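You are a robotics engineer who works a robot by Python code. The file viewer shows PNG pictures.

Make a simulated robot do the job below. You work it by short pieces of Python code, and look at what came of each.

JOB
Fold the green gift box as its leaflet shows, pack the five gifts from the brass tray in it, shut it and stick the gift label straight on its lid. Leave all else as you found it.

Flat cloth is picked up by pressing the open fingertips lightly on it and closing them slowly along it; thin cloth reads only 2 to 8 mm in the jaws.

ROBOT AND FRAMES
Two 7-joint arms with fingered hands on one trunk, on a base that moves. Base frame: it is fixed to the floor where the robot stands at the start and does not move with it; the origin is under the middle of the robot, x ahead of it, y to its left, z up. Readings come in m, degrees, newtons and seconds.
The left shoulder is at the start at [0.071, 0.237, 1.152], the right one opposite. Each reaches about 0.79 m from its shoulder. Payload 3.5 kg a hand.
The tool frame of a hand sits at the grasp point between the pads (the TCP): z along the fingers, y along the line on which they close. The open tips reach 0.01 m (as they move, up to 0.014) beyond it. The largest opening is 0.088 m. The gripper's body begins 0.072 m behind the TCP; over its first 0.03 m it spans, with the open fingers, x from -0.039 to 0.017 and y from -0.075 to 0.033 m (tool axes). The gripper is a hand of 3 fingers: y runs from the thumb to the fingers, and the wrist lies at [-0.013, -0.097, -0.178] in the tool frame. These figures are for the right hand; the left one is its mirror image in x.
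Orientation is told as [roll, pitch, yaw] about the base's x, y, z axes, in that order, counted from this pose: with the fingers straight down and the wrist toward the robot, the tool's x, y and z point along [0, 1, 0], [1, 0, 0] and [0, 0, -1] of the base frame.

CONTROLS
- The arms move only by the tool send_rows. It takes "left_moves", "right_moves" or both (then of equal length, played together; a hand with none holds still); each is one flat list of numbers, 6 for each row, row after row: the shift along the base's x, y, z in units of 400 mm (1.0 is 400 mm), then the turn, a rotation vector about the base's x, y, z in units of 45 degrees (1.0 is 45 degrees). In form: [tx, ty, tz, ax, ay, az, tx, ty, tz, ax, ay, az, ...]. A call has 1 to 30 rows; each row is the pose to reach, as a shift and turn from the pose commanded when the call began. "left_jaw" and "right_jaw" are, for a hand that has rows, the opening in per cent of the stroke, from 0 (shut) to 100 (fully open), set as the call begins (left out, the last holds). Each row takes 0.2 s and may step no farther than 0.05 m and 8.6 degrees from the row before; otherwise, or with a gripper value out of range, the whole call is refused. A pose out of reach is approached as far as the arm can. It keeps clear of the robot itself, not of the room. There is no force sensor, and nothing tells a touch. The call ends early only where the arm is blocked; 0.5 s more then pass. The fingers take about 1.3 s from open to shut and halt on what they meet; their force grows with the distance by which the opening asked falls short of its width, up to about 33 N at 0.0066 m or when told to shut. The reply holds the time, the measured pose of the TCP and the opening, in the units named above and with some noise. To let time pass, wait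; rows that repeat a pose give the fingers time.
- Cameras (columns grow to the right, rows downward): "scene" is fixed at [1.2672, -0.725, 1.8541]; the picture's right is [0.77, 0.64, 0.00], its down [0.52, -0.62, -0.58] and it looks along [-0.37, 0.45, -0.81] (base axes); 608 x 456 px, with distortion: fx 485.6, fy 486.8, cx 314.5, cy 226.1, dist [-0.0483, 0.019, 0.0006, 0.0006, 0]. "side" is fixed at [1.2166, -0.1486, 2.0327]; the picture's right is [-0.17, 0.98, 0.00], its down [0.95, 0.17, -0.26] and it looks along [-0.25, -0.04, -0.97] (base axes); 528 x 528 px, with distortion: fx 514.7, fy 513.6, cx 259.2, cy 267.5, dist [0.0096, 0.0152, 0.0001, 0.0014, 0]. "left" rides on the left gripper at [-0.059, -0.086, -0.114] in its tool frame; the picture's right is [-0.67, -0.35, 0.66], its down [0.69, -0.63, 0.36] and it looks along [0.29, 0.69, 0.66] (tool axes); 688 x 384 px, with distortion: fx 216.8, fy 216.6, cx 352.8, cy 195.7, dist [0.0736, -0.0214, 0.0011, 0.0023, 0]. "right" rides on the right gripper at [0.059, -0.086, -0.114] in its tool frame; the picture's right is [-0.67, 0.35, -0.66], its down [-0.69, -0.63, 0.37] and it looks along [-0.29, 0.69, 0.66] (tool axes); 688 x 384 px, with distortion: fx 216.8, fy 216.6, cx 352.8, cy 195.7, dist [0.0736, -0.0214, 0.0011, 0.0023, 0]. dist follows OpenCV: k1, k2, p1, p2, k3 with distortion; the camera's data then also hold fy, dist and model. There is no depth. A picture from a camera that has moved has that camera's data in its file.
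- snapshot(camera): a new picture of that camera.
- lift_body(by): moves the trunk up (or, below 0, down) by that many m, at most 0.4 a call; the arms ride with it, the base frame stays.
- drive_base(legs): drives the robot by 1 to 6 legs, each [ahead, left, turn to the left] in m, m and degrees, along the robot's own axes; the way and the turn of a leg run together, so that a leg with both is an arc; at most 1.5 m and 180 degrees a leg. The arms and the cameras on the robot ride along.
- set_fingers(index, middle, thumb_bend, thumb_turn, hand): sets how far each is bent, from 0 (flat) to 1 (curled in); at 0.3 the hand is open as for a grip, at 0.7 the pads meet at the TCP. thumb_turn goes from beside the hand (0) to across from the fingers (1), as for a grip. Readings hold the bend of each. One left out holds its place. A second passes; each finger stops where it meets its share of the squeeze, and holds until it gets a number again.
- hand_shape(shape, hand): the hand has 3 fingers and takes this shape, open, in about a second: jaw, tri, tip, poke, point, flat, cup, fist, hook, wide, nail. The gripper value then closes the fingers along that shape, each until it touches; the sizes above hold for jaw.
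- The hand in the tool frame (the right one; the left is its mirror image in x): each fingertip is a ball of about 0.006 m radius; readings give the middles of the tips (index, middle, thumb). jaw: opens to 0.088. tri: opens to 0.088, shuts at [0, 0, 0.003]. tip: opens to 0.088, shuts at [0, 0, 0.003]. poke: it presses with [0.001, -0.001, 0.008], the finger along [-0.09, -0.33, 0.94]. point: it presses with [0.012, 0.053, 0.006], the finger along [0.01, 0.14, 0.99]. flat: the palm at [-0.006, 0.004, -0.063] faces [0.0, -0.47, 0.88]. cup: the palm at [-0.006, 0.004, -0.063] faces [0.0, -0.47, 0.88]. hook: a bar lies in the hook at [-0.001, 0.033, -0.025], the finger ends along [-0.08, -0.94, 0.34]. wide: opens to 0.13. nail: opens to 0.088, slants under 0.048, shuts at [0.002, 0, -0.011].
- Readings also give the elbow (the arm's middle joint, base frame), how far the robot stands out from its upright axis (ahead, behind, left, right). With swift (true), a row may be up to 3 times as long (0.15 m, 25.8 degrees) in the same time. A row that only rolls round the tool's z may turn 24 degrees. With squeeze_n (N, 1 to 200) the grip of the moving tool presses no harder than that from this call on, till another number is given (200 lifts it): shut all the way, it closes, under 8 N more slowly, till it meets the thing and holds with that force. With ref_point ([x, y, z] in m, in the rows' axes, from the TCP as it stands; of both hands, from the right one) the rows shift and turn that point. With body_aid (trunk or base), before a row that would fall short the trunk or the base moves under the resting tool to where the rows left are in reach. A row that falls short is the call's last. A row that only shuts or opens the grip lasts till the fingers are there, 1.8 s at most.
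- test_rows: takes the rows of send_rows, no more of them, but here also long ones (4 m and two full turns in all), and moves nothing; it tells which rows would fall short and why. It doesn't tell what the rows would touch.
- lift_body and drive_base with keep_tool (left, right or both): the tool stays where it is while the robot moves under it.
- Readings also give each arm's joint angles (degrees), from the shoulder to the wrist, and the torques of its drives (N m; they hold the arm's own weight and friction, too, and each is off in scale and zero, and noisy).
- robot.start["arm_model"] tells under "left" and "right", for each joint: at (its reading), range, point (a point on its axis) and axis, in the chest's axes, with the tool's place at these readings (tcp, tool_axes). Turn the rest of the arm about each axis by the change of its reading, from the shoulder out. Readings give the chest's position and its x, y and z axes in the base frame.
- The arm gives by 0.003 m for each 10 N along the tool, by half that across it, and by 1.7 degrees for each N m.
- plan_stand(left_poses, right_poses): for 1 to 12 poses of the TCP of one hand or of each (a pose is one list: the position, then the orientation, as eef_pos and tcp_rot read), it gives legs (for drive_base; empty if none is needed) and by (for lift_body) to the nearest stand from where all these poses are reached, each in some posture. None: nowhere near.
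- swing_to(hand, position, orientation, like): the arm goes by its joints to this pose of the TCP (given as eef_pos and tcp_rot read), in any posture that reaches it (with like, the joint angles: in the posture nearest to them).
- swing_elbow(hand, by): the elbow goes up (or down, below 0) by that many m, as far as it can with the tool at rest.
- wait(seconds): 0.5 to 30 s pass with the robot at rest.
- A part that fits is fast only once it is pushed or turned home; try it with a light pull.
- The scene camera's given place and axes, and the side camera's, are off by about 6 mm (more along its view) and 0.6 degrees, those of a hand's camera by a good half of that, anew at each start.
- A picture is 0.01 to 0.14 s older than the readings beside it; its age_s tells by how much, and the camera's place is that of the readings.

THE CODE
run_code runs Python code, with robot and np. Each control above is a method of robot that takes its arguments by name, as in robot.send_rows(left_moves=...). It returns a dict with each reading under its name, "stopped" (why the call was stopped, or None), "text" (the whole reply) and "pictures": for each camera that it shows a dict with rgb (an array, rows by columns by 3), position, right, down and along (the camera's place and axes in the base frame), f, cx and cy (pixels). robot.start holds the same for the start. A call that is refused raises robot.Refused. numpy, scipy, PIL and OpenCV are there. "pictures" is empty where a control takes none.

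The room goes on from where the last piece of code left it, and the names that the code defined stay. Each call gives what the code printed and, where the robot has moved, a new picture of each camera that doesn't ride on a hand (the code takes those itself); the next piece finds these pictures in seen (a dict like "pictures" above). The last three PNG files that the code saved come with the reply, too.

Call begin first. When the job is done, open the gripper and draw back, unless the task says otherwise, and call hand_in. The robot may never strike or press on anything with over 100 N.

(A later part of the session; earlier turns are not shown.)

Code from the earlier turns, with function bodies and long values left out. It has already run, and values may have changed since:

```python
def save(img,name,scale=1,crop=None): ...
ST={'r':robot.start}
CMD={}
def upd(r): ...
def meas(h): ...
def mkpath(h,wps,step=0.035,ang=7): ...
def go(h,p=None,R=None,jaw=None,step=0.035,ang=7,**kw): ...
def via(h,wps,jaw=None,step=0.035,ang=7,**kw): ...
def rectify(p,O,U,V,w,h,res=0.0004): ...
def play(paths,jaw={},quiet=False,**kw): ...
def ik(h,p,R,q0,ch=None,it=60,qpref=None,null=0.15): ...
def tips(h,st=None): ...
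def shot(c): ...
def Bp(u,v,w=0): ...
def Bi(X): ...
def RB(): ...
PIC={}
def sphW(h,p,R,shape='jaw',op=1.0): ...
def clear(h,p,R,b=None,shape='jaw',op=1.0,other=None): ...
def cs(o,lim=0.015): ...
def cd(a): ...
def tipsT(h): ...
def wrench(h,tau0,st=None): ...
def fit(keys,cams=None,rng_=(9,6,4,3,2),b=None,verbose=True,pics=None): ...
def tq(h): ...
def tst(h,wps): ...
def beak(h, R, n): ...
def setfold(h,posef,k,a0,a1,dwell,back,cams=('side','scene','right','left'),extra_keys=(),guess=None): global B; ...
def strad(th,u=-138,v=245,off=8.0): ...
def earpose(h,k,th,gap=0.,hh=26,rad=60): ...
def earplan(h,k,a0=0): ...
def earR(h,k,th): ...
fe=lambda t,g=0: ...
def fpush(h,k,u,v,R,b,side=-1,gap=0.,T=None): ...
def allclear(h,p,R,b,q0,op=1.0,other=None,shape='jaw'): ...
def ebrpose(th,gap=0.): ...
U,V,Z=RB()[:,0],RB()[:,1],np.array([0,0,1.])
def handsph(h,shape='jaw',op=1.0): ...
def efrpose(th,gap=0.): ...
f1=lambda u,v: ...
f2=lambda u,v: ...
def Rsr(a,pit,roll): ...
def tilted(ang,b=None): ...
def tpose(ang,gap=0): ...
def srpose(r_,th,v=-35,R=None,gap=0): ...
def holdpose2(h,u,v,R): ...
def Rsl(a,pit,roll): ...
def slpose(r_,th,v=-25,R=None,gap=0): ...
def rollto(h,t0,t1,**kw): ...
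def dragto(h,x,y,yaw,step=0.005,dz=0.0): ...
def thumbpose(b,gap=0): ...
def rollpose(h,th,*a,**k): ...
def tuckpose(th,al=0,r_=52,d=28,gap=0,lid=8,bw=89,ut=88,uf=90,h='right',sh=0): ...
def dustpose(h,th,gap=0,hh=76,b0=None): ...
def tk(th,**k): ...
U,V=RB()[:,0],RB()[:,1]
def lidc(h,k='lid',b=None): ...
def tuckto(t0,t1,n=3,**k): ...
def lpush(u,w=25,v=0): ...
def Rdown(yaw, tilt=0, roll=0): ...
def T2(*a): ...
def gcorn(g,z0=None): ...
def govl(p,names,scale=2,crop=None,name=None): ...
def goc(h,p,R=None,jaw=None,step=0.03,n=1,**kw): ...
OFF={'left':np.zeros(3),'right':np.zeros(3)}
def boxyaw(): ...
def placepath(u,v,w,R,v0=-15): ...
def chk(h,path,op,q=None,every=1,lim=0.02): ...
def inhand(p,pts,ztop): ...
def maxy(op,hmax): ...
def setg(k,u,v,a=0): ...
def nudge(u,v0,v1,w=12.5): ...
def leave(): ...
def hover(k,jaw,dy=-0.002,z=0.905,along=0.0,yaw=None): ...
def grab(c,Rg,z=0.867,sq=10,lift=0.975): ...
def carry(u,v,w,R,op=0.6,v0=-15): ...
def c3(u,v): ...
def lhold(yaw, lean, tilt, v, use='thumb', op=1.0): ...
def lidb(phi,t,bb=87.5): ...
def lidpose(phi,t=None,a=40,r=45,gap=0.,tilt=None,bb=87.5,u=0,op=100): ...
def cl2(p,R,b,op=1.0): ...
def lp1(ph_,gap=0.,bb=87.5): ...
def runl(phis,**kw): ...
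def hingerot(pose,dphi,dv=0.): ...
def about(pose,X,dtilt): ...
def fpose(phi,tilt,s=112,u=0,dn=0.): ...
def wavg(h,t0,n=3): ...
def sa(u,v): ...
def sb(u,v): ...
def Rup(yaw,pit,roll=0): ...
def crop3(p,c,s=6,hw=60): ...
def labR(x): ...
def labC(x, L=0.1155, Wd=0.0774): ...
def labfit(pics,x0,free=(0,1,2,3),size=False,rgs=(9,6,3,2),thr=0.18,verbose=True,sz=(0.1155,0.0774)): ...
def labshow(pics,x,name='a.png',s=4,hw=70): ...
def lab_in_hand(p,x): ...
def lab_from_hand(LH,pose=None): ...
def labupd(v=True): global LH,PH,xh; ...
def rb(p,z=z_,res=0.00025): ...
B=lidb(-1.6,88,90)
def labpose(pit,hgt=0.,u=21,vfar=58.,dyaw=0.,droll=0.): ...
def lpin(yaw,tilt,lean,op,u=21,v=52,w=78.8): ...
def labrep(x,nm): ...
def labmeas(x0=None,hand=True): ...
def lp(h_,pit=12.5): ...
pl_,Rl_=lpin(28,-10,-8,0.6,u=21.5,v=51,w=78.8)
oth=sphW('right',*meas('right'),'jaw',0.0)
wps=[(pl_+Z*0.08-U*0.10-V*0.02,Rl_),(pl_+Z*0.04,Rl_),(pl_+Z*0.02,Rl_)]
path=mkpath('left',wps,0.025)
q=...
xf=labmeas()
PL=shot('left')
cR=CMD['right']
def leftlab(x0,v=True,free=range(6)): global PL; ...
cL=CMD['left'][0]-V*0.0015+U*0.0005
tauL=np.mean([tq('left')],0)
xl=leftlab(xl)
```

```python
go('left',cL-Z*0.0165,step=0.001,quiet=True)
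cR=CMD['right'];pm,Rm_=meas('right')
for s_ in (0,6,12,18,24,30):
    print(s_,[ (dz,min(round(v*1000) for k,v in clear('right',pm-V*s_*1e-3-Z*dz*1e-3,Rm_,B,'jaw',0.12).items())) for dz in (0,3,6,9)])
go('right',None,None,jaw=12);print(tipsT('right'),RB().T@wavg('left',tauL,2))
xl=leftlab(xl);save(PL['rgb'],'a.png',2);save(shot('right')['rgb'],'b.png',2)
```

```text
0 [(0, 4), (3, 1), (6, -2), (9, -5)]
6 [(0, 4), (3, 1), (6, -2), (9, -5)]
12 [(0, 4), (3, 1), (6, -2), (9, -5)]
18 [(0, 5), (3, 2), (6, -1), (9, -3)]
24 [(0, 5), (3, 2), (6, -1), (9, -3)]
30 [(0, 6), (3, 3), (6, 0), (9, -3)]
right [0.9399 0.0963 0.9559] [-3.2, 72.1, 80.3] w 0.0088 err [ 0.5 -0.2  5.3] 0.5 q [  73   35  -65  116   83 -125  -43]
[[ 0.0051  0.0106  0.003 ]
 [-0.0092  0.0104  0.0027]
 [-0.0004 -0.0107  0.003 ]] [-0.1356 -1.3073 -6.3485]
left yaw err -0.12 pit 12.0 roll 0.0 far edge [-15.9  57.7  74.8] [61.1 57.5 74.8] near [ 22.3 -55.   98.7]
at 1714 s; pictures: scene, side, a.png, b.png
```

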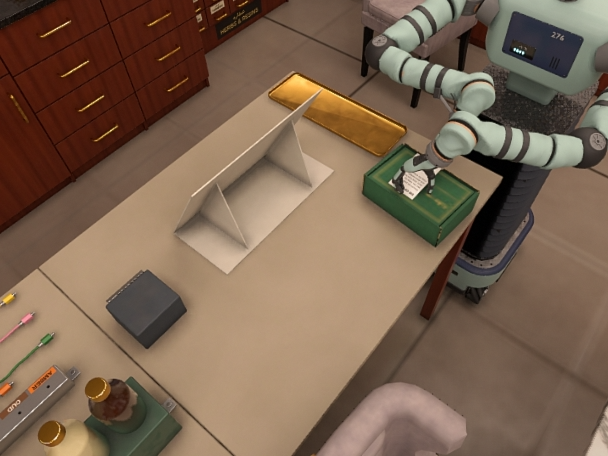

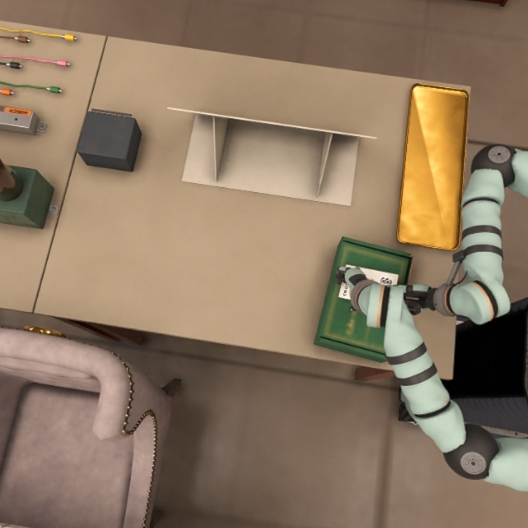

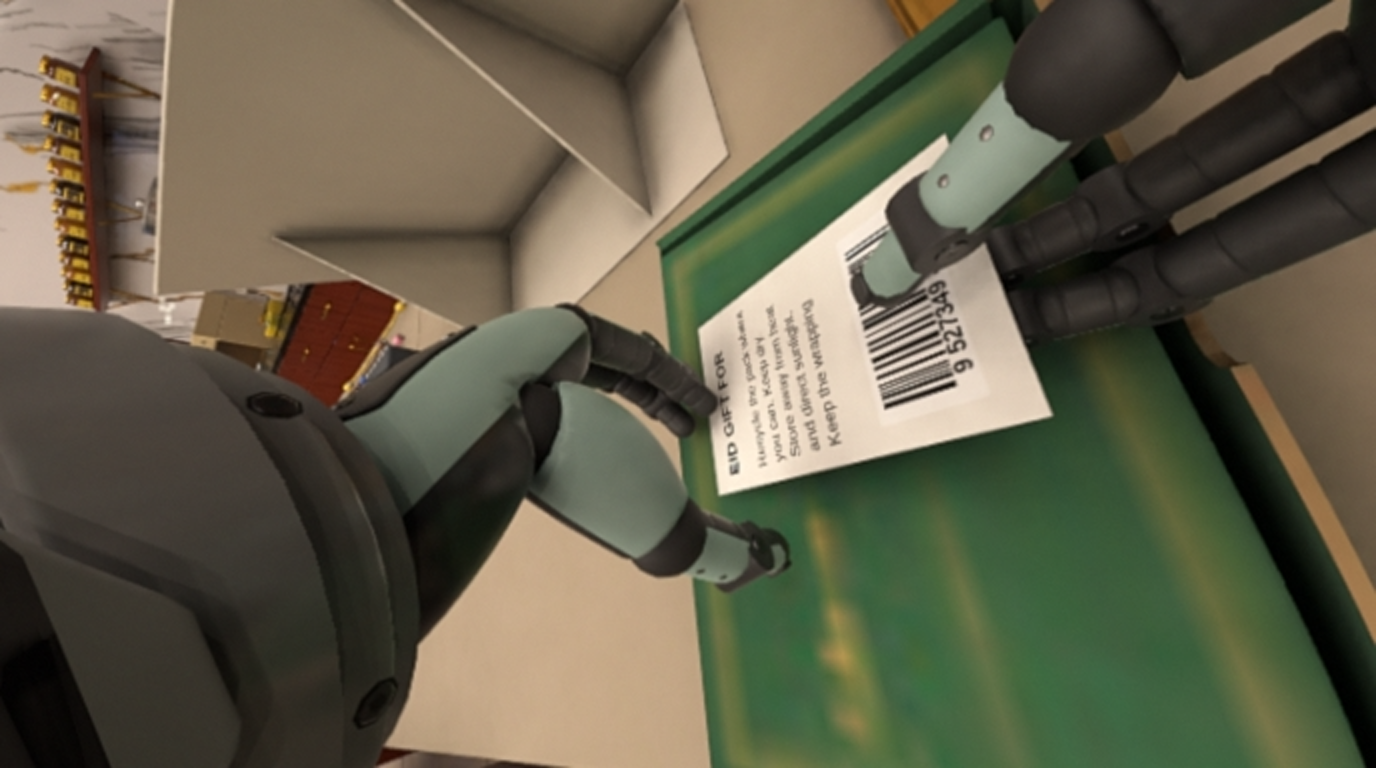

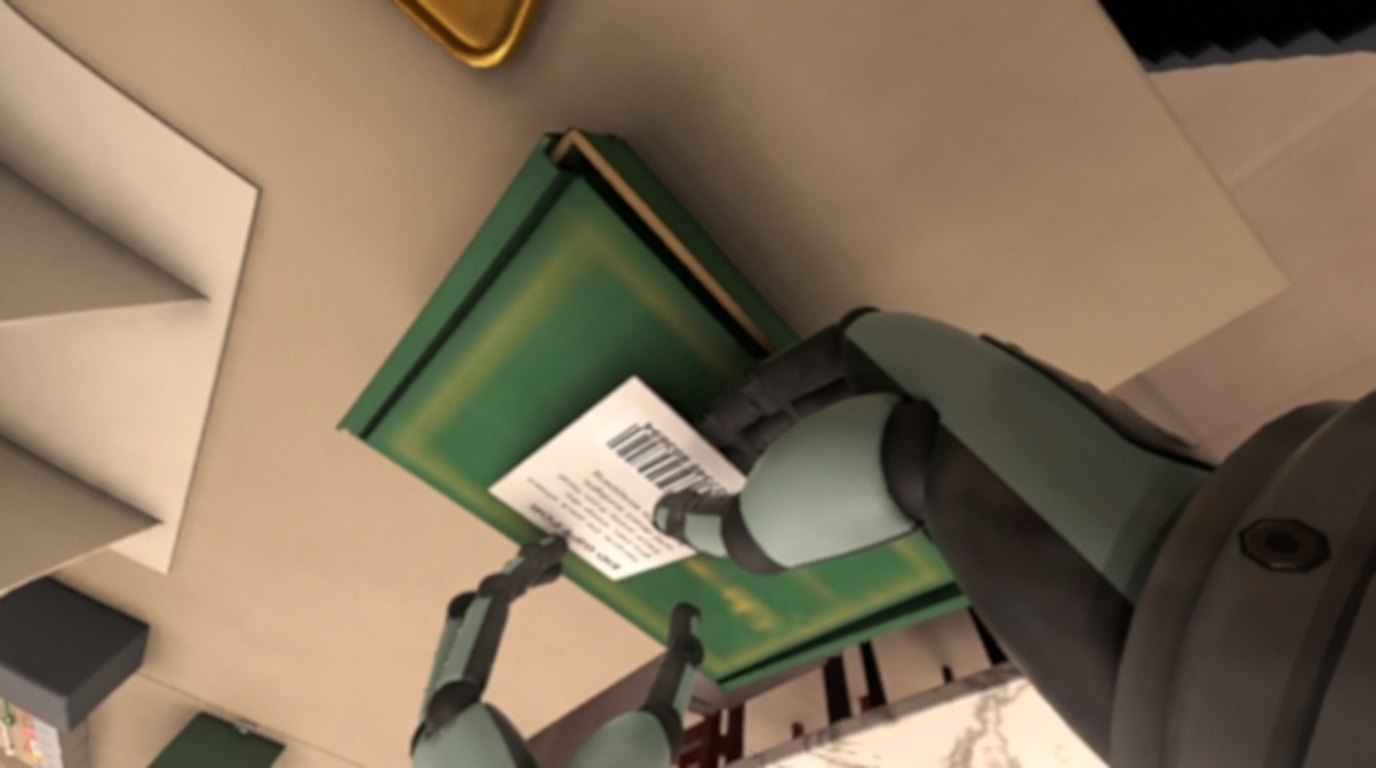

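```python
t0=tq('right');z0=meas('right')[0][2]
for d in (2,4,6,7.5):
    go('right',cR[0]+Z*d*1e-3,step=0.001,quiet=True);print(d,np.round(RB().T@wavg('right',t0,2),1),round((meas('right')[0][2]-z0)*1000,1),ST['r']['right_width'])
xl=leftlab(xl)
```

```text
2 [-0.5 -0.4  4.3] 0.0 0.0103
4 [-0.6  1.9 11.2] 0.0 0.0095
6 [-2.4  5.2 11.5] 1.2 0.0105
7.5 [-3.   6.  12.9] 2.0 0.0093
left yaw err 0.07 pit 13.9 roll 0.2 far edge [-15.7  56.9  75. ] [61.3 57.  74.8] near [ 23.  -54.8 102.6]
at 1721 s; pictures: scene, side
```

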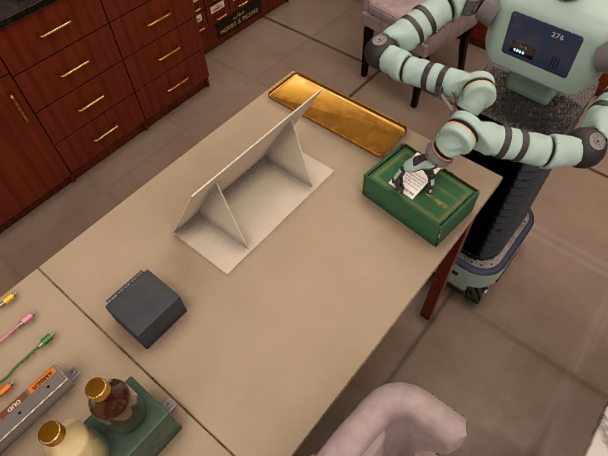

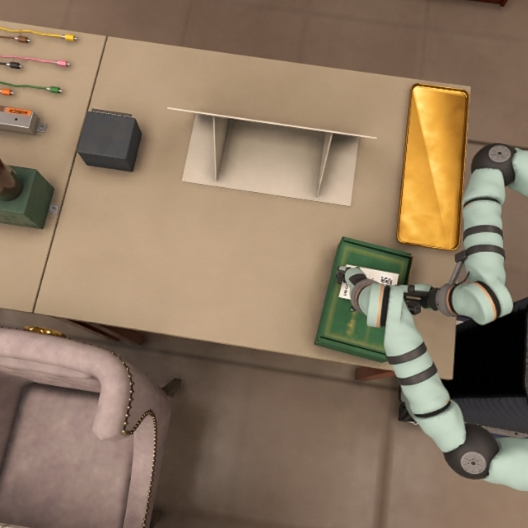

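```python
c1=CMD['right'];t0=tq('right')
for s_ in (6,11):
    go('right',c1[0]-V*s_*1e-3+Z*0.0005,step=0.0012,quiet=True);print(s_,np.round(RB().T@wavg('right',t0,1),1));xl=leftlab(xl)
save(PL['rgb'],'a.png',2)
go('right',c1[0]-V*0.024+Z*0.0005,step=0.001,quiet=True)
print(RB().T@wavg('left',tauL,2))
x0=np.r_[Bp(22.5,0,75),boxyaw(),-1.6,0]
PL=shot('left');xl=labfit([PL],x0,free=range(6),sz=(0.1151,0.077),rgs=(14,9,6,3,2));labrep(xl,'left');save(PL['rgb'],'b.png',2)
```

```text
6 [ 1.3 -1.2  1.2]
left yaw err -0.08 pit 13.2 roll 0.2 far edge [-15.1  56.9  76.9] [61.9 56.8 76.6] near [ 23.2 -55.2 103. ]
11 [ 0.2 -0.1 -0.2]
left yaw err -0.07 pit 12.4 roll 0.0 far edge [-14.5  57.7  76.9] [62.5 57.5 76.9] near [ 23.8 -54.8 101.6]
[-0.578   0.4475 -3.9051]
label [0.9351 0.054  0.9265] [-95.28  -2.44   0.09] [0.1151 0.077 ] n [78] med 0.01
left yaw err -0.03 pit -2.4 roll 0.1 far edge [-14.9  56.9  76.5] [62.1 56.9 76.4] near [ 23.5 -58.1  71.6]
at 1729 s; pictures: scene, side, a.png, b.png
```

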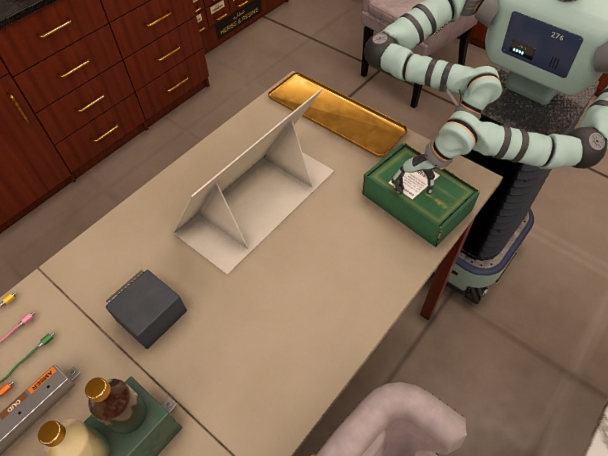

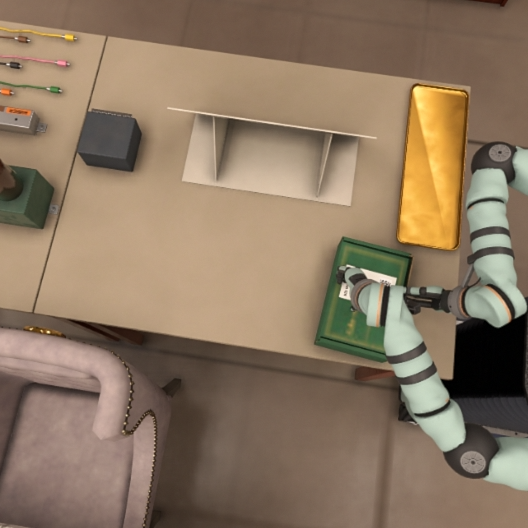

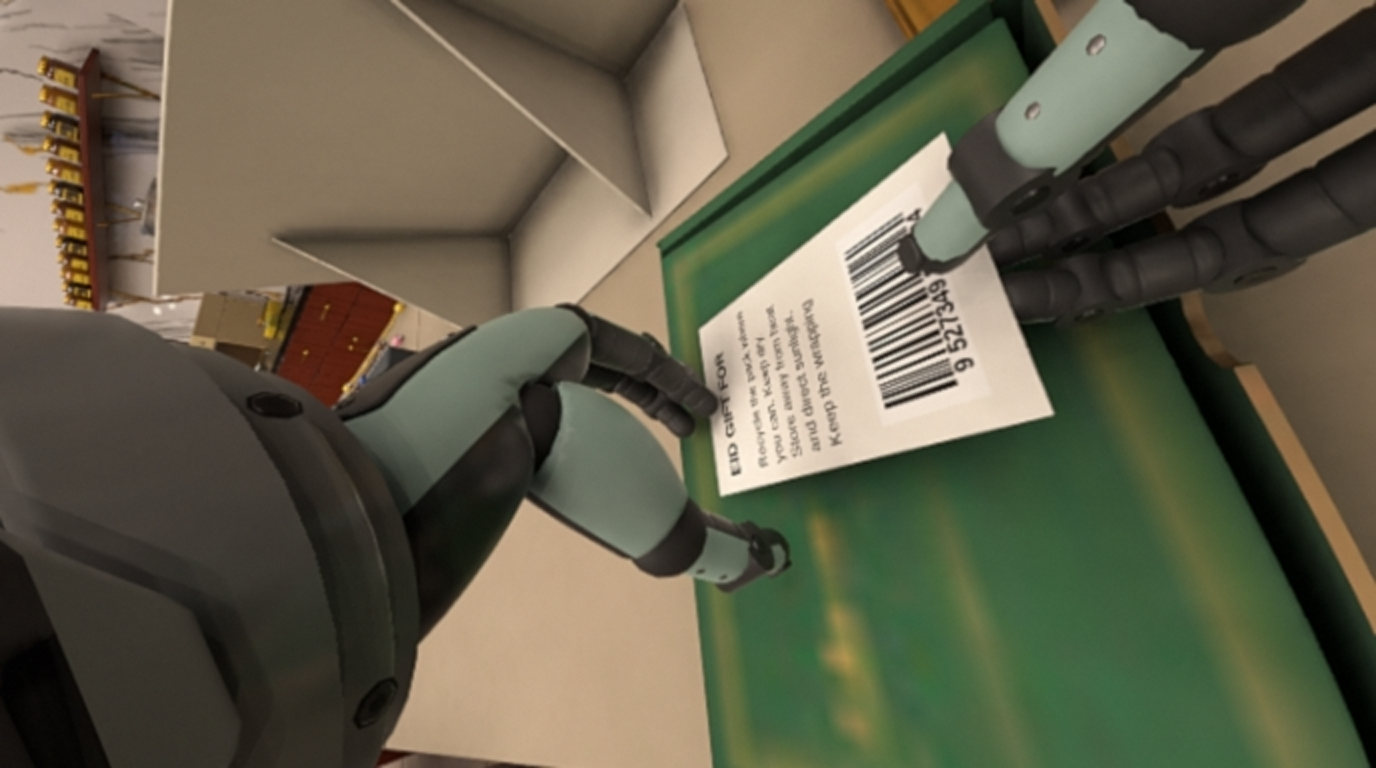

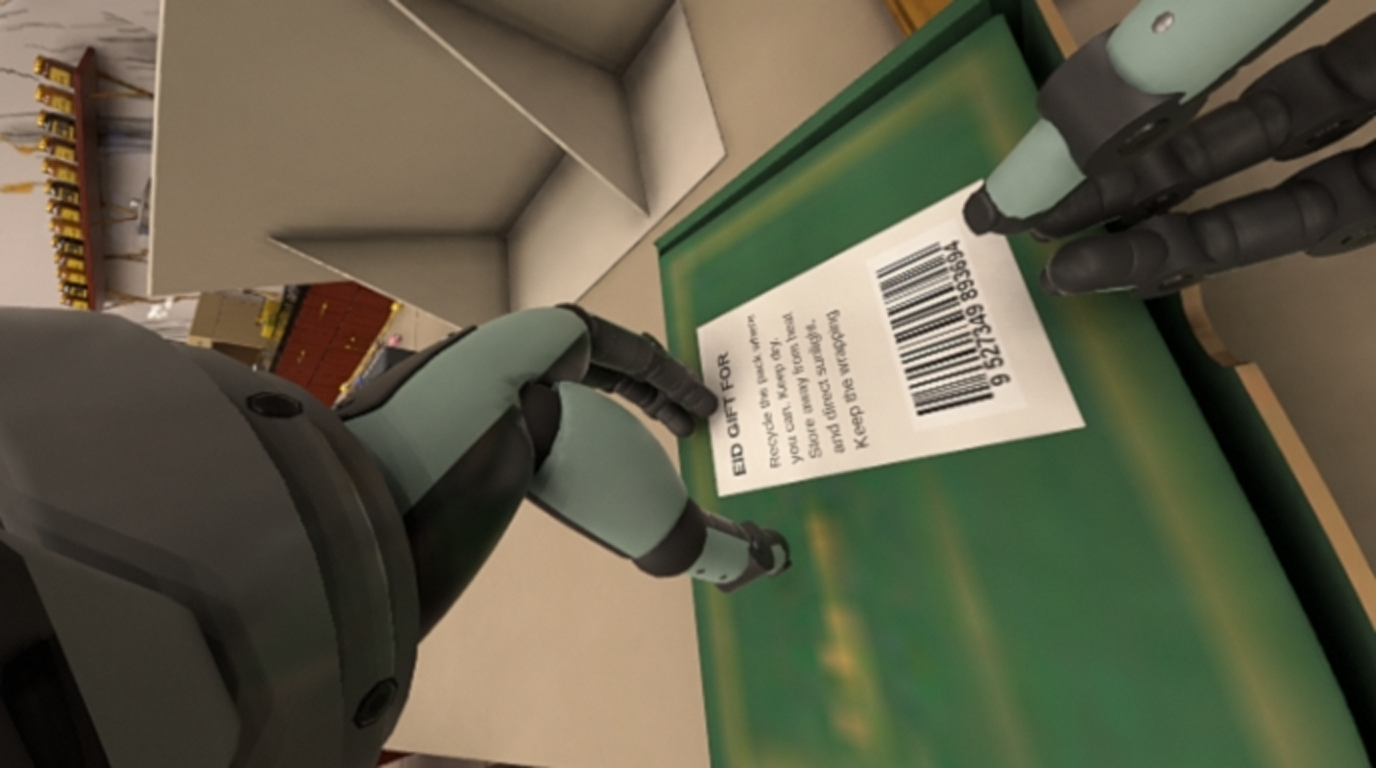

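```python
c1=CMD['right']
via('right',[(c1[0]-V*0.02+Z*0.015,None),(c1[0]-V*0.04+Z*0.05+U*0.10,None)],step=0.015)
def lidw(v): return 76.6+(v-57)*4.9/115
def pressat(u,v,F=6.0,dwell=1.0):
    p,R=lpin(28,-10,-8,0.6,u=u,v=v,w=lidw(v)+1.0)
    cur=CMD['left'][0].copy();cur[2]=max(cur[2],p[2]+OFF['left'][2]+0.012)
    via('left',[(cur,R),(p+OFF['left']+Z*0.012,R)],step=0.012,quiet=True)
    go('left',p+OFF['left']+Z*0.004,R,step=0.003,quiet=True);upd(robot.wait(seconds=0.5));t0=tq('left')
    for d in np.arange(1,10,1.0):
        go('left',p+OFF['left']-Z*d*1e-3,R,step=0.002,quiet=True);f_=RB().T@wrench('left',t0)
        if f_[2]<-F: break
    upd(robot.wait(seconds=dwell));print((u,v),d,np.round(RB().T@wrench('left',t0),1),np.round(Bi(tips('left')[0]),1),np.round(Bi(tips('left')[1]),1))
    go('left',p+OFF['left']+Z*0.012,R,step=0.004,quiet=True)
go('left',CMD['left'][0]+Z*0.015,step=0.003,quiet=True)
pressat(23,0,7,2)
xl=leftlab(xl)
for u_,v_ in ((23,-42),(-3,-45),(50,-45),(50,42),(-3,42)): pressat(u_,v_,5.5)
xl=leftlab(xl);save(PL['rgb'],'a.png',2)
```

```text
right [0.8423 0.166  1.0099] [-2.6, 72.4, 81.4] w 0.0089 err [0.6 2.  1.3] 0.2 q [  74   58  -60  142   98 -129  -34]
(23, 0) 4.0 [ 0.7  1.  -5.9] [22.   0.5 81. ] [16.  13.  82.5]
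left yaw err -0.24 pit -2.1 roll -0.1 far edge [-14.   56.4  76.1] [63.  56.1 76.2] near [ 24.  -58.8  72. ]
(23, -42) 4.0 [-1.  -1.2 -5.7] [ 22.8 -42.5  79.5] [ 16.7 -30.1  80.9]
(-3, -45) 4.0 [-0.6  0.6 -7.4] [ -4.3 -45.   79.8] [ -8.8 -32.1  82.1]
(50, -45) 4.0 [-0.5 -0.9 -7.1] [ 47.9 -43.5  77.8] [ 42.8 -31.6  80.1]
(50, 42) 4.0 [-0.9 -1.  -6. ] [47.5 41.3 81.9] [41.5 53.9 83.7]
(-3, 42) 5.0 [-0.8 -4.  -5.7] [-3.3 41.9 81.8] [-8.9 54.4 83.8]
left yaw err -0.03 pit -2.4 roll -0.0 far edge [-14.3  56.3  76.8] [62.7 56.3 76.8] near [ 24.1 -58.7  72.1]
at 1781 s; pictures: scene, side, a.png
```

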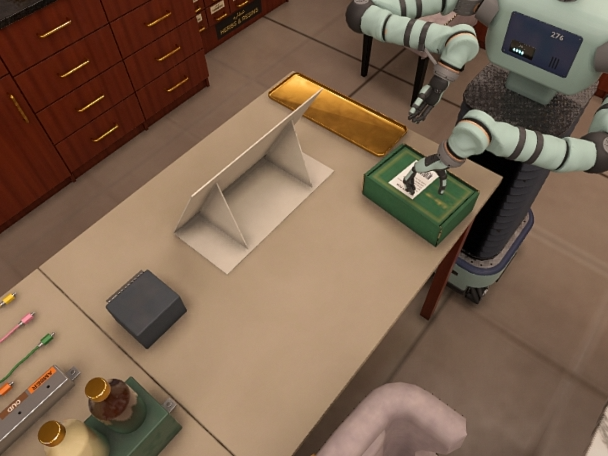

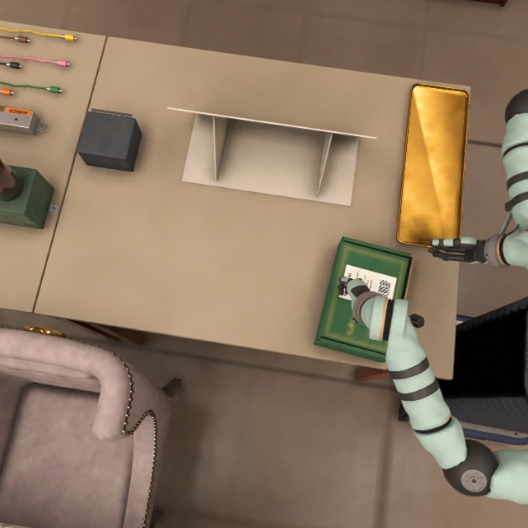

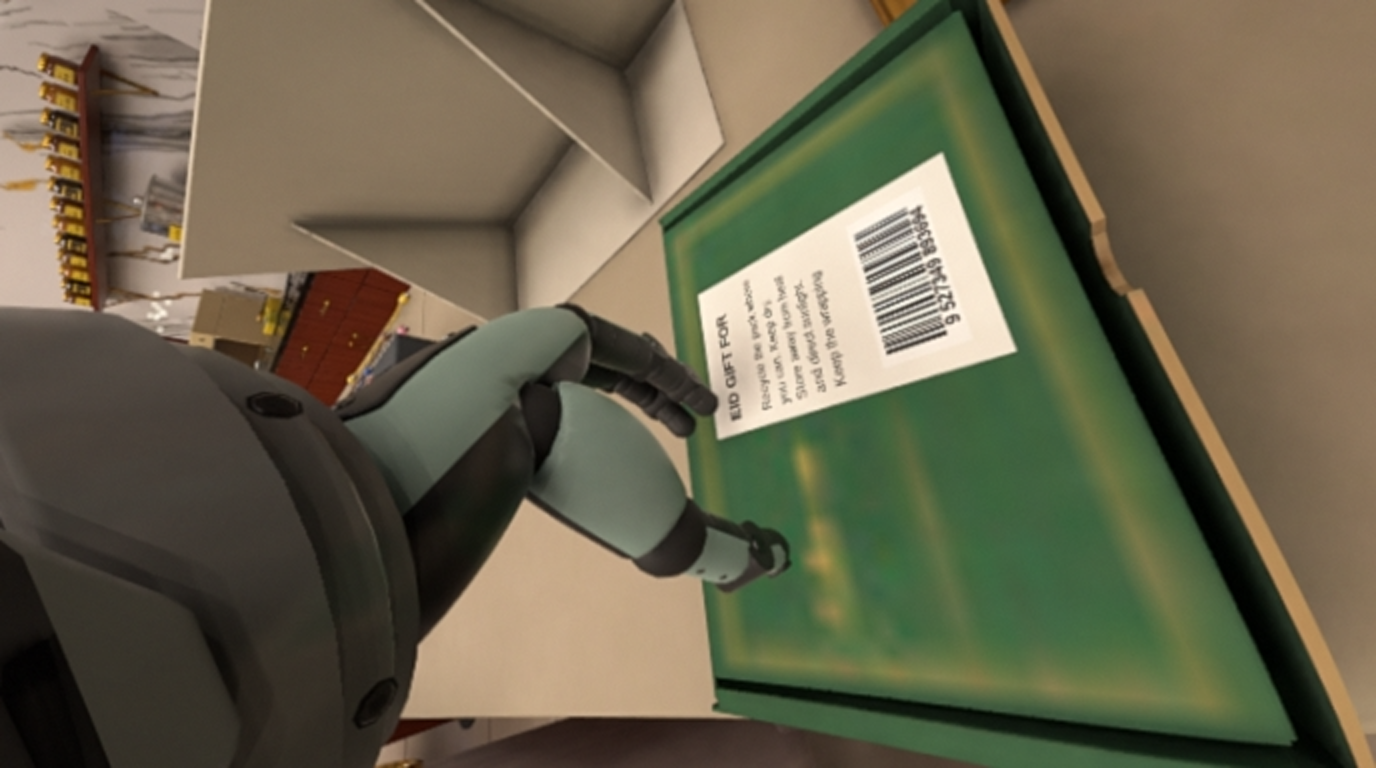

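```python
pv_=CMD['left'];Pbef=shot('left')
p,R=lpin(28,-10,-8,0.6,u=25,v=0,w=lidw(0)+1.0);p=p+OFF['left']
via('left',[(p+Z*0.014,R)],step=0.012,quiet=True);go('left',p+Z*0.004,step=0.003,quiet=True);upd(robot.wait(seconds=0.5));t0=tq('left')
for d in np.arange(0.5,5,0.5):
    go('left',p-Z*d*1e-3,step=0.002,quiet=True);f_=RB().T@wavg('left',t0,1)
    if f_[2]<-1.8: break
print(d,f_,np.round(Bi(tips('left')[0]),1));Pm0=shot('left')
go('left',CMD['left'][0]-U*0.006,step=0.0007,quiet=True);print(RB().T@wavg('left',t0,2),np.round(Bi(tips('left')[0]),1))
go('left',CMD['left'][0]+Z*0.016,step=0.003,quiet=True)
go('left',*pv_,step=0.012,quiet=True);upd(robot.wait(seconds=0.5));Paft=shot('left')
def prof(p):
    x=labfit([p],xl[:6],free=range(6),sz=(0.1151,0.077),verbose=False);Rl=labR(x)
    im=rectify(p,x[:3]+Rl[:,0]*0.09+Rl[:,1]*0.16,-Rl[:,1],-Rl[:,0],0.28,0.19,0.00025);g=im[300:600].astype(float).mean((0,2))
    i=np.argmin(g[900:1080])+900;j=np.argmin(g[60:180])+60;print('gaps to label centre (mm)',round(j*0.25-160,1),round(i*0.25-160,1));return im
save(np.vstack([prof(Pbef),prof(Paft)]),'a.png',1)
```

```text
2.5 [ 0.1899  0.4257 -3.6555] [23.9  0.  80.5]
[-0.212   0.8229 -3.698 ] [18.2 -0.4 79.6]
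gaps to label centre (mm) -133.5 90.2
gaps to label centre (mm) -133.5 90.2
at 1795 s; pictures: scene, side, a.png
```

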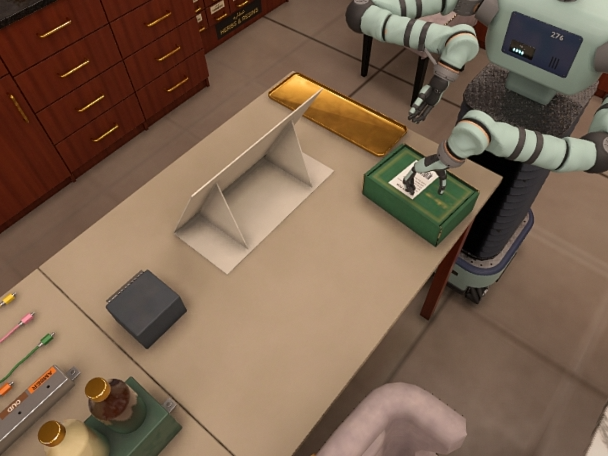

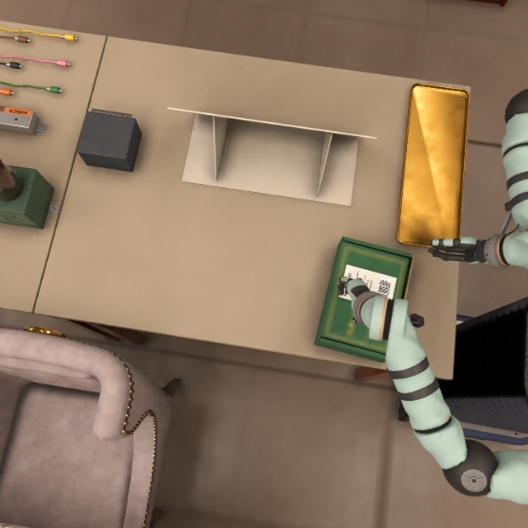

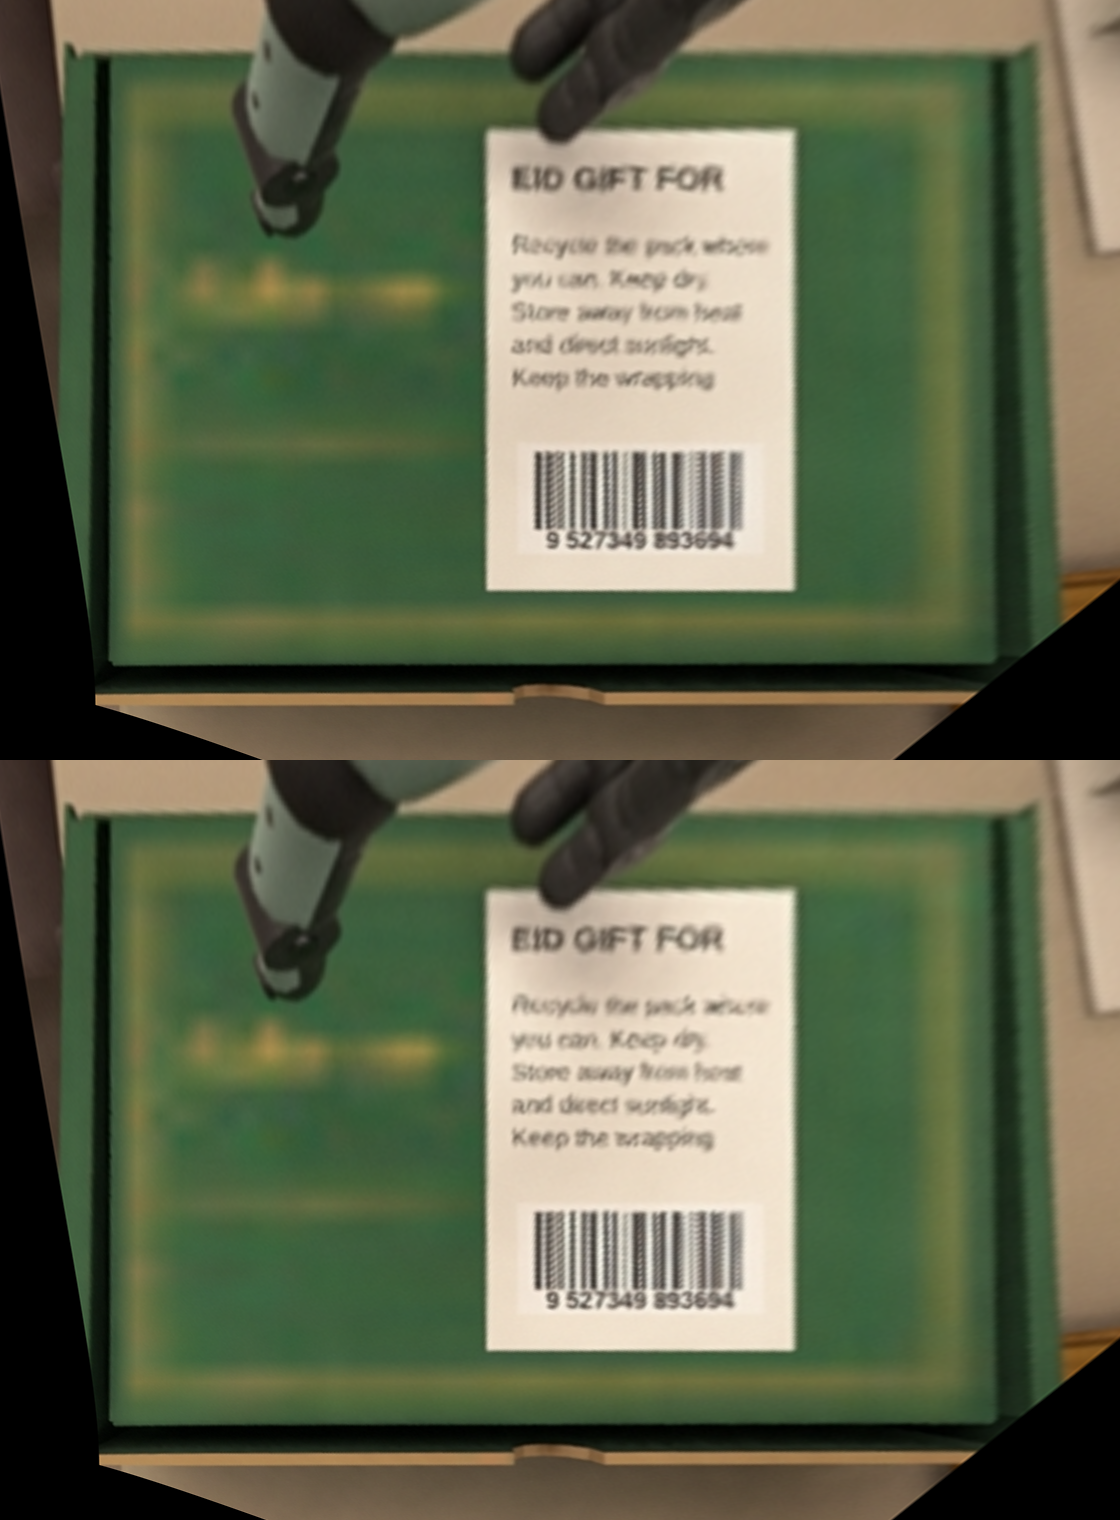

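```python
print(CMD)
r = robot.wait(seconds=0.5)
print(r['text'])
```

```text
{'left': (array([0.9892, 0.0151, 0.9579]), array([[ 0.3829, -0.8988,  0.2131],
       [-0.9132, -0.4031, -0.0592],
       [ 0.1392, -0.172 , -0.9752]])), 'right': (array([0.8417, 0.164 , 1.0086]), array([[-0.9938,  0.0461, -0.1007],
       [ 0.1099,  0.2998, -0.9476],
       [-0.0134, -0.9529, -0.303 ]]))}
t: 1795.6
left_eef_pos: [0.9875, 0.0193, 0.9567]
left_tcp_rot: [8.1, 9.7, -155.6]
left_width: 0.0533
left_shape: jaw
left_bend: [0.46, 0.46, 0.46, 0.99]
left_fingertips: [[-0.0057, 0.0324, 0.0037], [0.0086, 0.0329, 0.0031], [-0.0002, -0.0327, 0.0032]]
left_joint angles: [79.3, 23.4, -49.4, 71.5, 92.2, -90.2, 14.0]
left_joint torques: [17.71, 2.92, 3.37, 3.07, -0.09, 0.36, 0.02]
left_elbow: [1.2607, 0.2384, 1.0925]
right_eef_pos: [0.8428, 0.1657, 1.0096]
right_tcp_rot: [-2.5, 72.5, 81.4]
right_width: 0.0089
right_shape: jaw
right_bend: [0.65, 0.65, 0.66, 1.0]
right_fingertips: [[0.005, 0.0126, 0.003], [-0.0091, 0.0112, 0.0044], [0.0002, -0.0125, 0.0035]]
right_joint angles: [73.9, 57.7, -60.3, 142.1, 97.9, -128.5, -34.4]
right_joint torques: [8.48, 2.49, 4.69, -0.78, -0.24, -0.24, -0.02]
right_elbow: [0.5811, 0.2924, 1.1333]
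trunk travel left (down, up): [-0.233, 0.222]
robot x, y, heading: [1.0037, 0.5986, -89.7]
stands out: [0.62, 0.263, 0.331, 0.486]
chest position: [1.0034, 0.5871, 1.1565]
chest axes: [[0.0032, -0.991, -0.134], [1.0, 0.0031, 0.0007], [-0.0002, -0.134, 0.991]]
at 1796 s; pictures: scene, side
```

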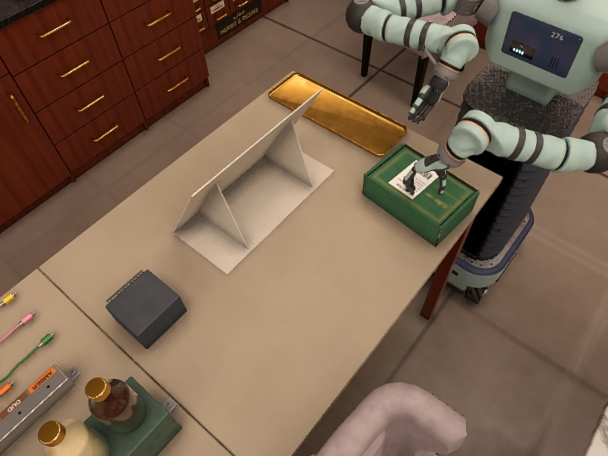

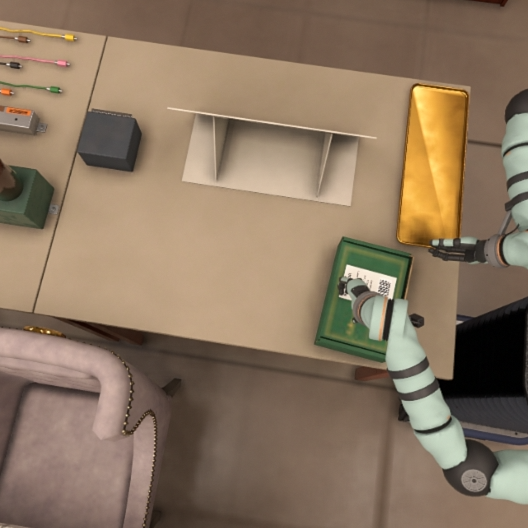

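```python
r = go('left', CMD['left'][0] + Z*0.09)
print(r['stopped'], r['left_eef_pos'])
r = go('right', CMD['right'][0] + Z*0.04)
print(r['stopped'], r['right_eef_pos'], r['right_joint angles'])
r = via('left', [([1.15,0.18,1.08], Rdown(-110))], jaw=100)
print(r['stopped'], r['left_eef_pos'], r['left_width'])
```

```text
left [0.9882 0.0175 1.0476] [8.1, 9.7, -155.6] w 0.0533 err [-1.   2.4 -0.3] 0.3 q [ 89  25 -47  70 102 -99  18]
None [0.9882, 0.0175, 1.0476]
right [0.8423 0.165  1.0502] [-2.5, 72.4, 81.4] w 0.0089 err [0.6 1.  1.6] 0.1 q [  82   60  -58  142  107 -128  -34]
None [0.8423, 0.165, 1.0502] [81.5, 60.2, -58.4, 142.0, 107.2, -128.2, -33.8]
left [1.1517 0.1822 1.0808] [0.2, -0.2, -110.1] w 0.0831 err [1.7 2.2 0.8] 0.3 q [  78   71  -44  135  106 -102   93]
None [1.1517, 0.1822, 1.0808] 0.0831
at 1800 s; pictures: scene, side
```

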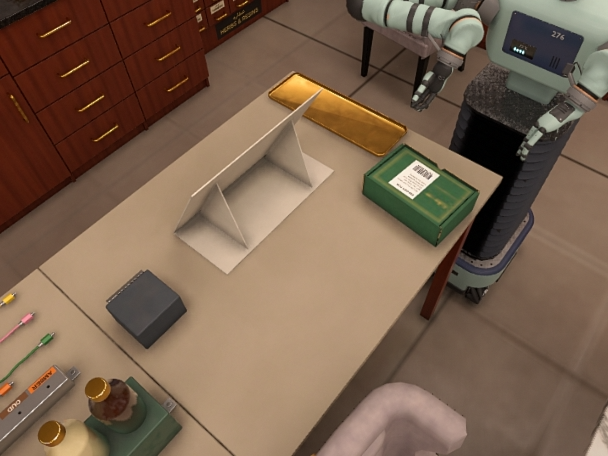

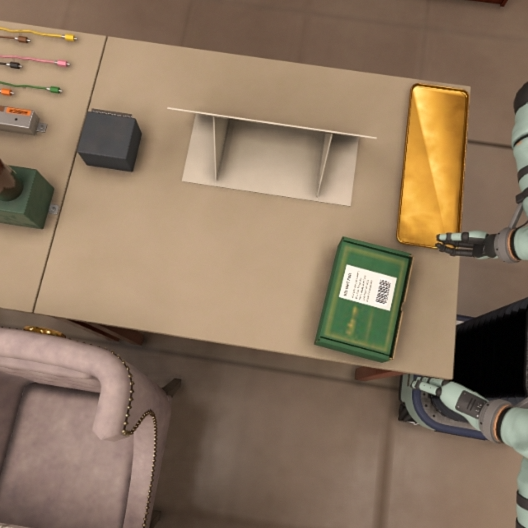

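```python
r = go('right', CMD['right'][0], jaw=100)
robot.wait(seconds=2)
from PIL import Image
import cv2
ims=[]
for c in ('left','right'):
    p = robot.snapshot(camera=c)['pictures'][c]
    ims.append(cv2.resize(p['rgb'],None,fx=1.6,fy=1.6,interpolation=cv2.INTER_CUBIC))
Image.fromarray(np.vstack(ims)).save('fin_hands.png')
ps = robot.snapshot(camera='scene')['pictures']['scene']
pd = robot.snapshot(camera='side')['pictures']['side']
a = cv2.resize(ps['rgb'][125:265,345:495],None,fx=5,fy=5,interpolation=cv2.INTER_CUBIC)
b = cv2.resize(pd['rgb'][228:368,295:435],None,fx=5,fy=5,interpolation=cv2.INTER_CUBIC)
Image.fromarray(np.hstack([a,b])).save('fin_crop.png')
st = robot.start['pictures']
Image.fromarray(np.vstack([np.hstack([st['side']['rgb'], pd['rgb']])])).save('fin_cmp.png')
```

```text
right [0.8418 0.1666 1.0495] [-2.2, 72.4, 81.5] w 0.0873 err [0.1 2.6 0.9] 0.1 q [  81   60  -58  142  107 -128  -34]
at 1804 s; pictures: scene, side, fin_hands.png, fin_crop.png, fin_cmp.png
```

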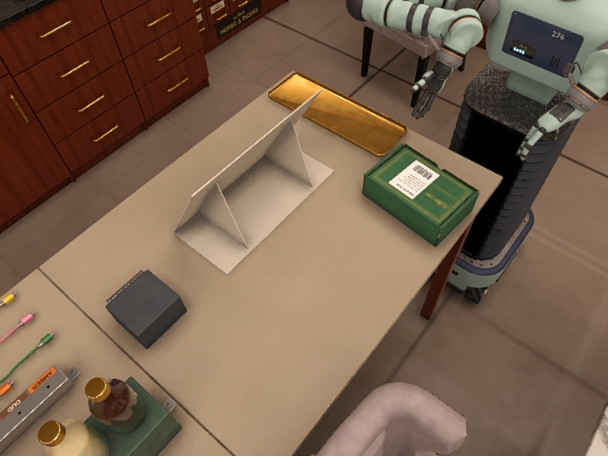

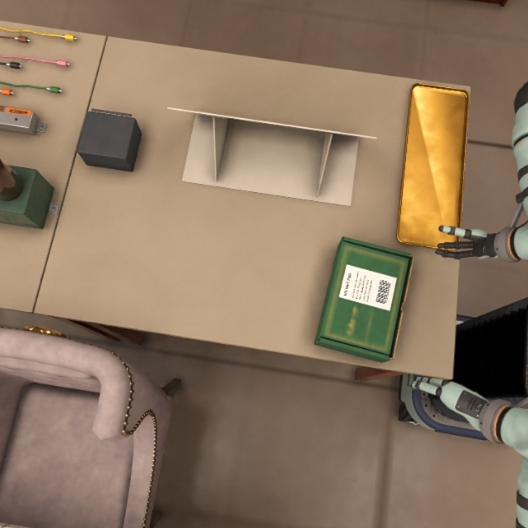

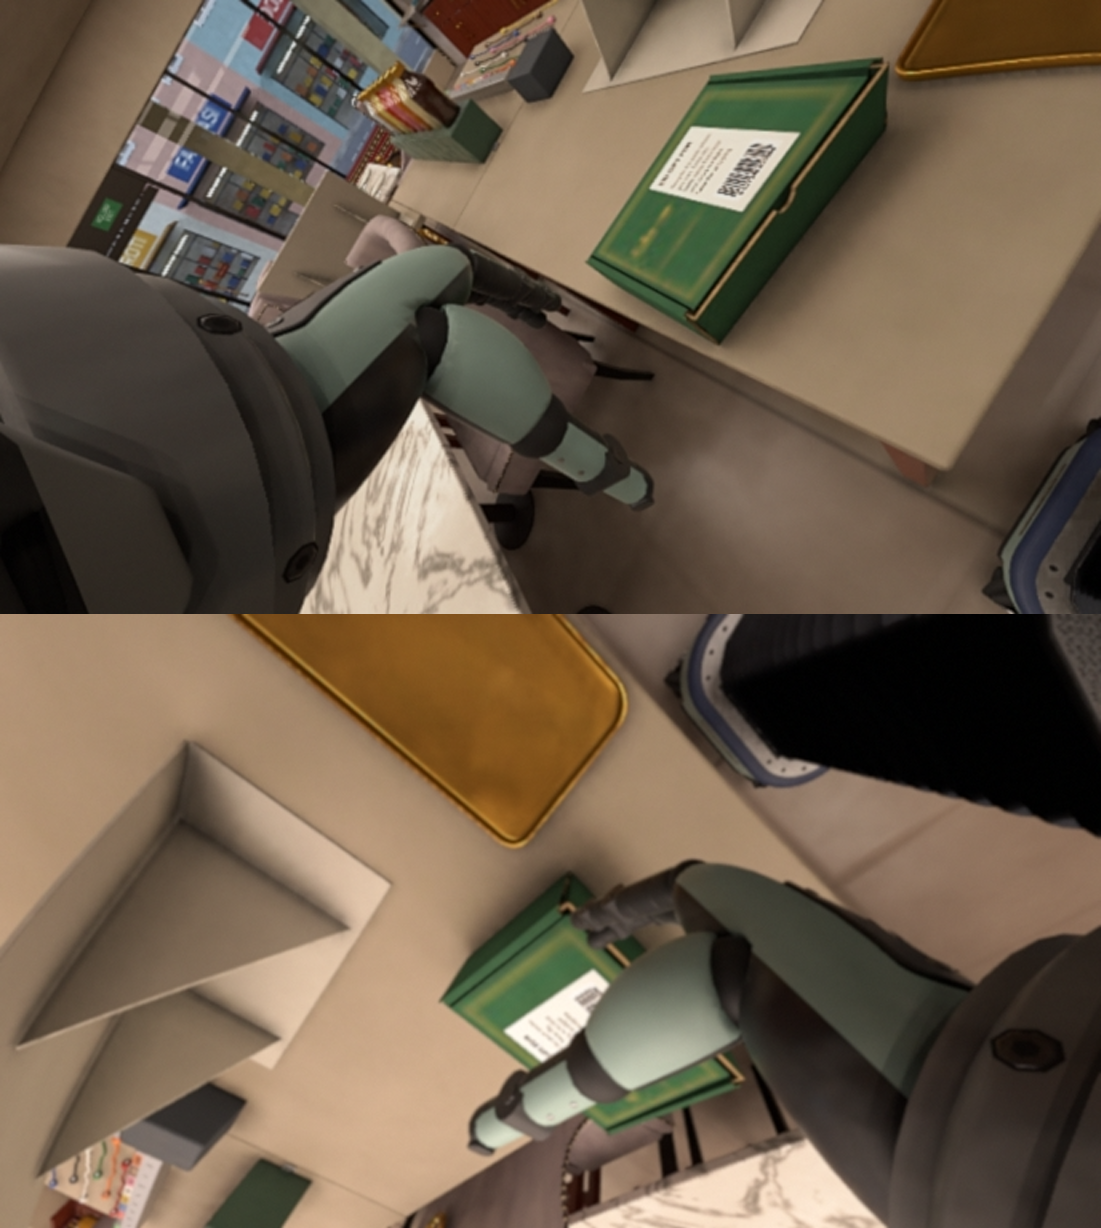

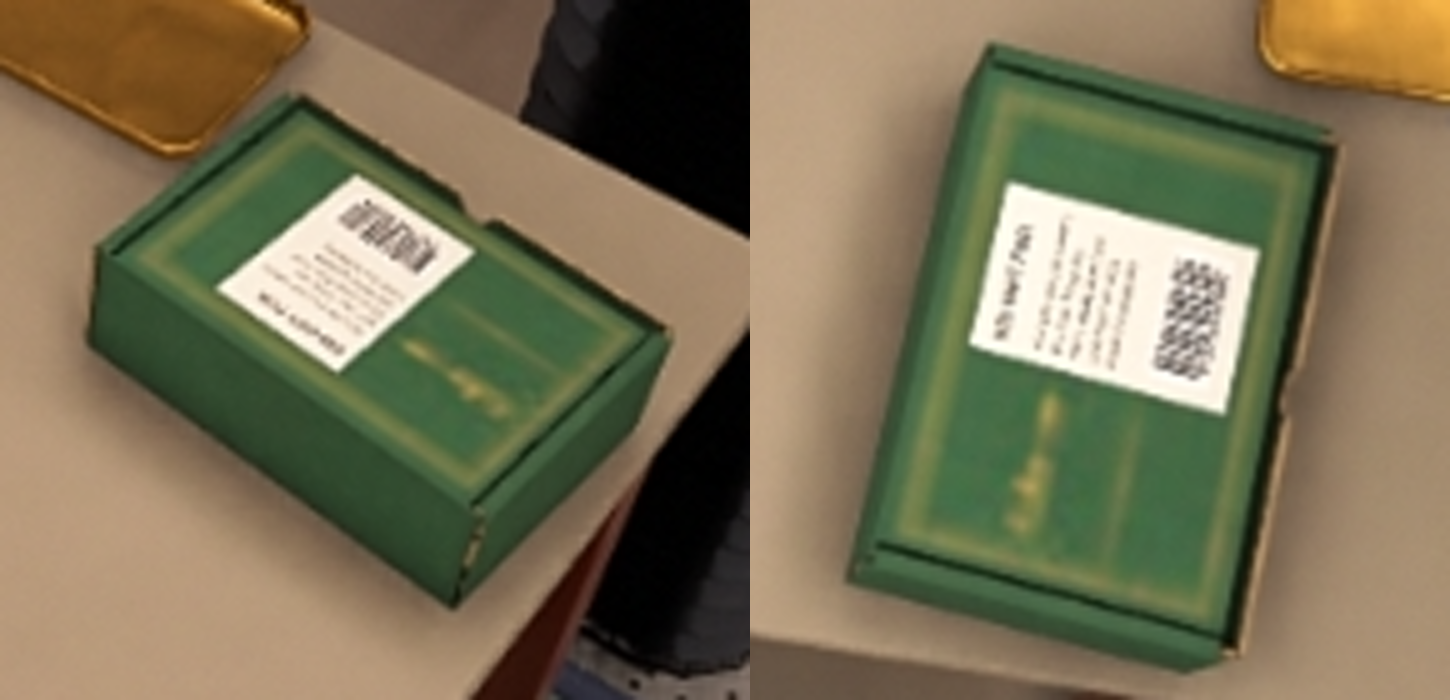

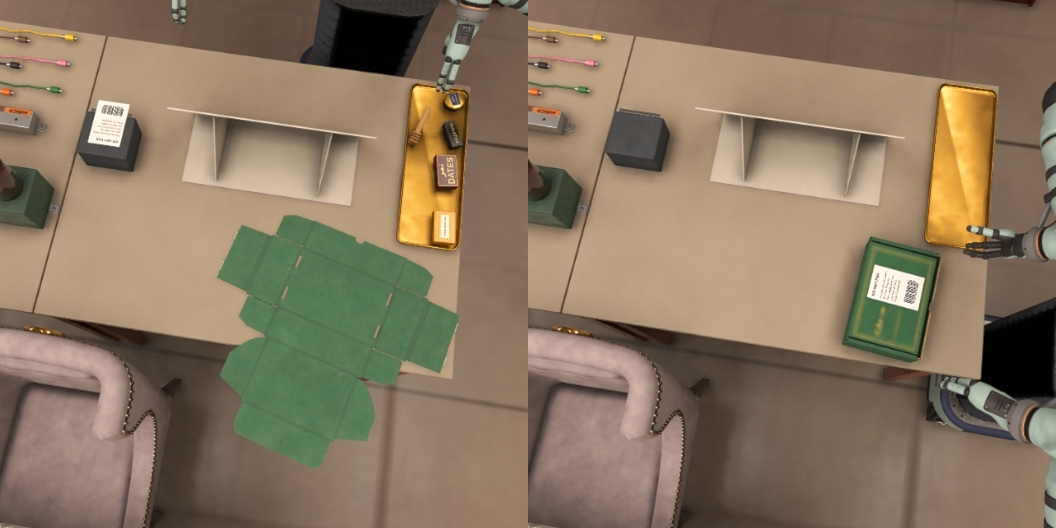

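```python
r = robot.drive_base(legs=[[-0.16,0,0]])
print(r['stopped'], r['robot x, y, heading'] if 'robot x, y, heading' in r else r['text'])
robot.wait(seconds=10)
pd2 = robot.snapshot(camera='side')['pictures']['side']
ps2 = robot.snapshot(camera='scene')['pictures']['scene']
a = cv2.resize(ps2['rgb'][125:265,345:495],None,fx=5,fy=5,interpolation=cv2.INTER_CUBIC)
b = cv2.resize(pd2['rgb'][228:368,295:435],None,fx=5,fy=5,interpolation=cv2.INTER_CUBIC)
Image.fromarray(np.hstack([a,b])).save('fin_crop2.png')
```

```text
None [1.0052, 0.7587, -89.6]
at 1816 s; pictures: scene, side, fin_crop2.png
```

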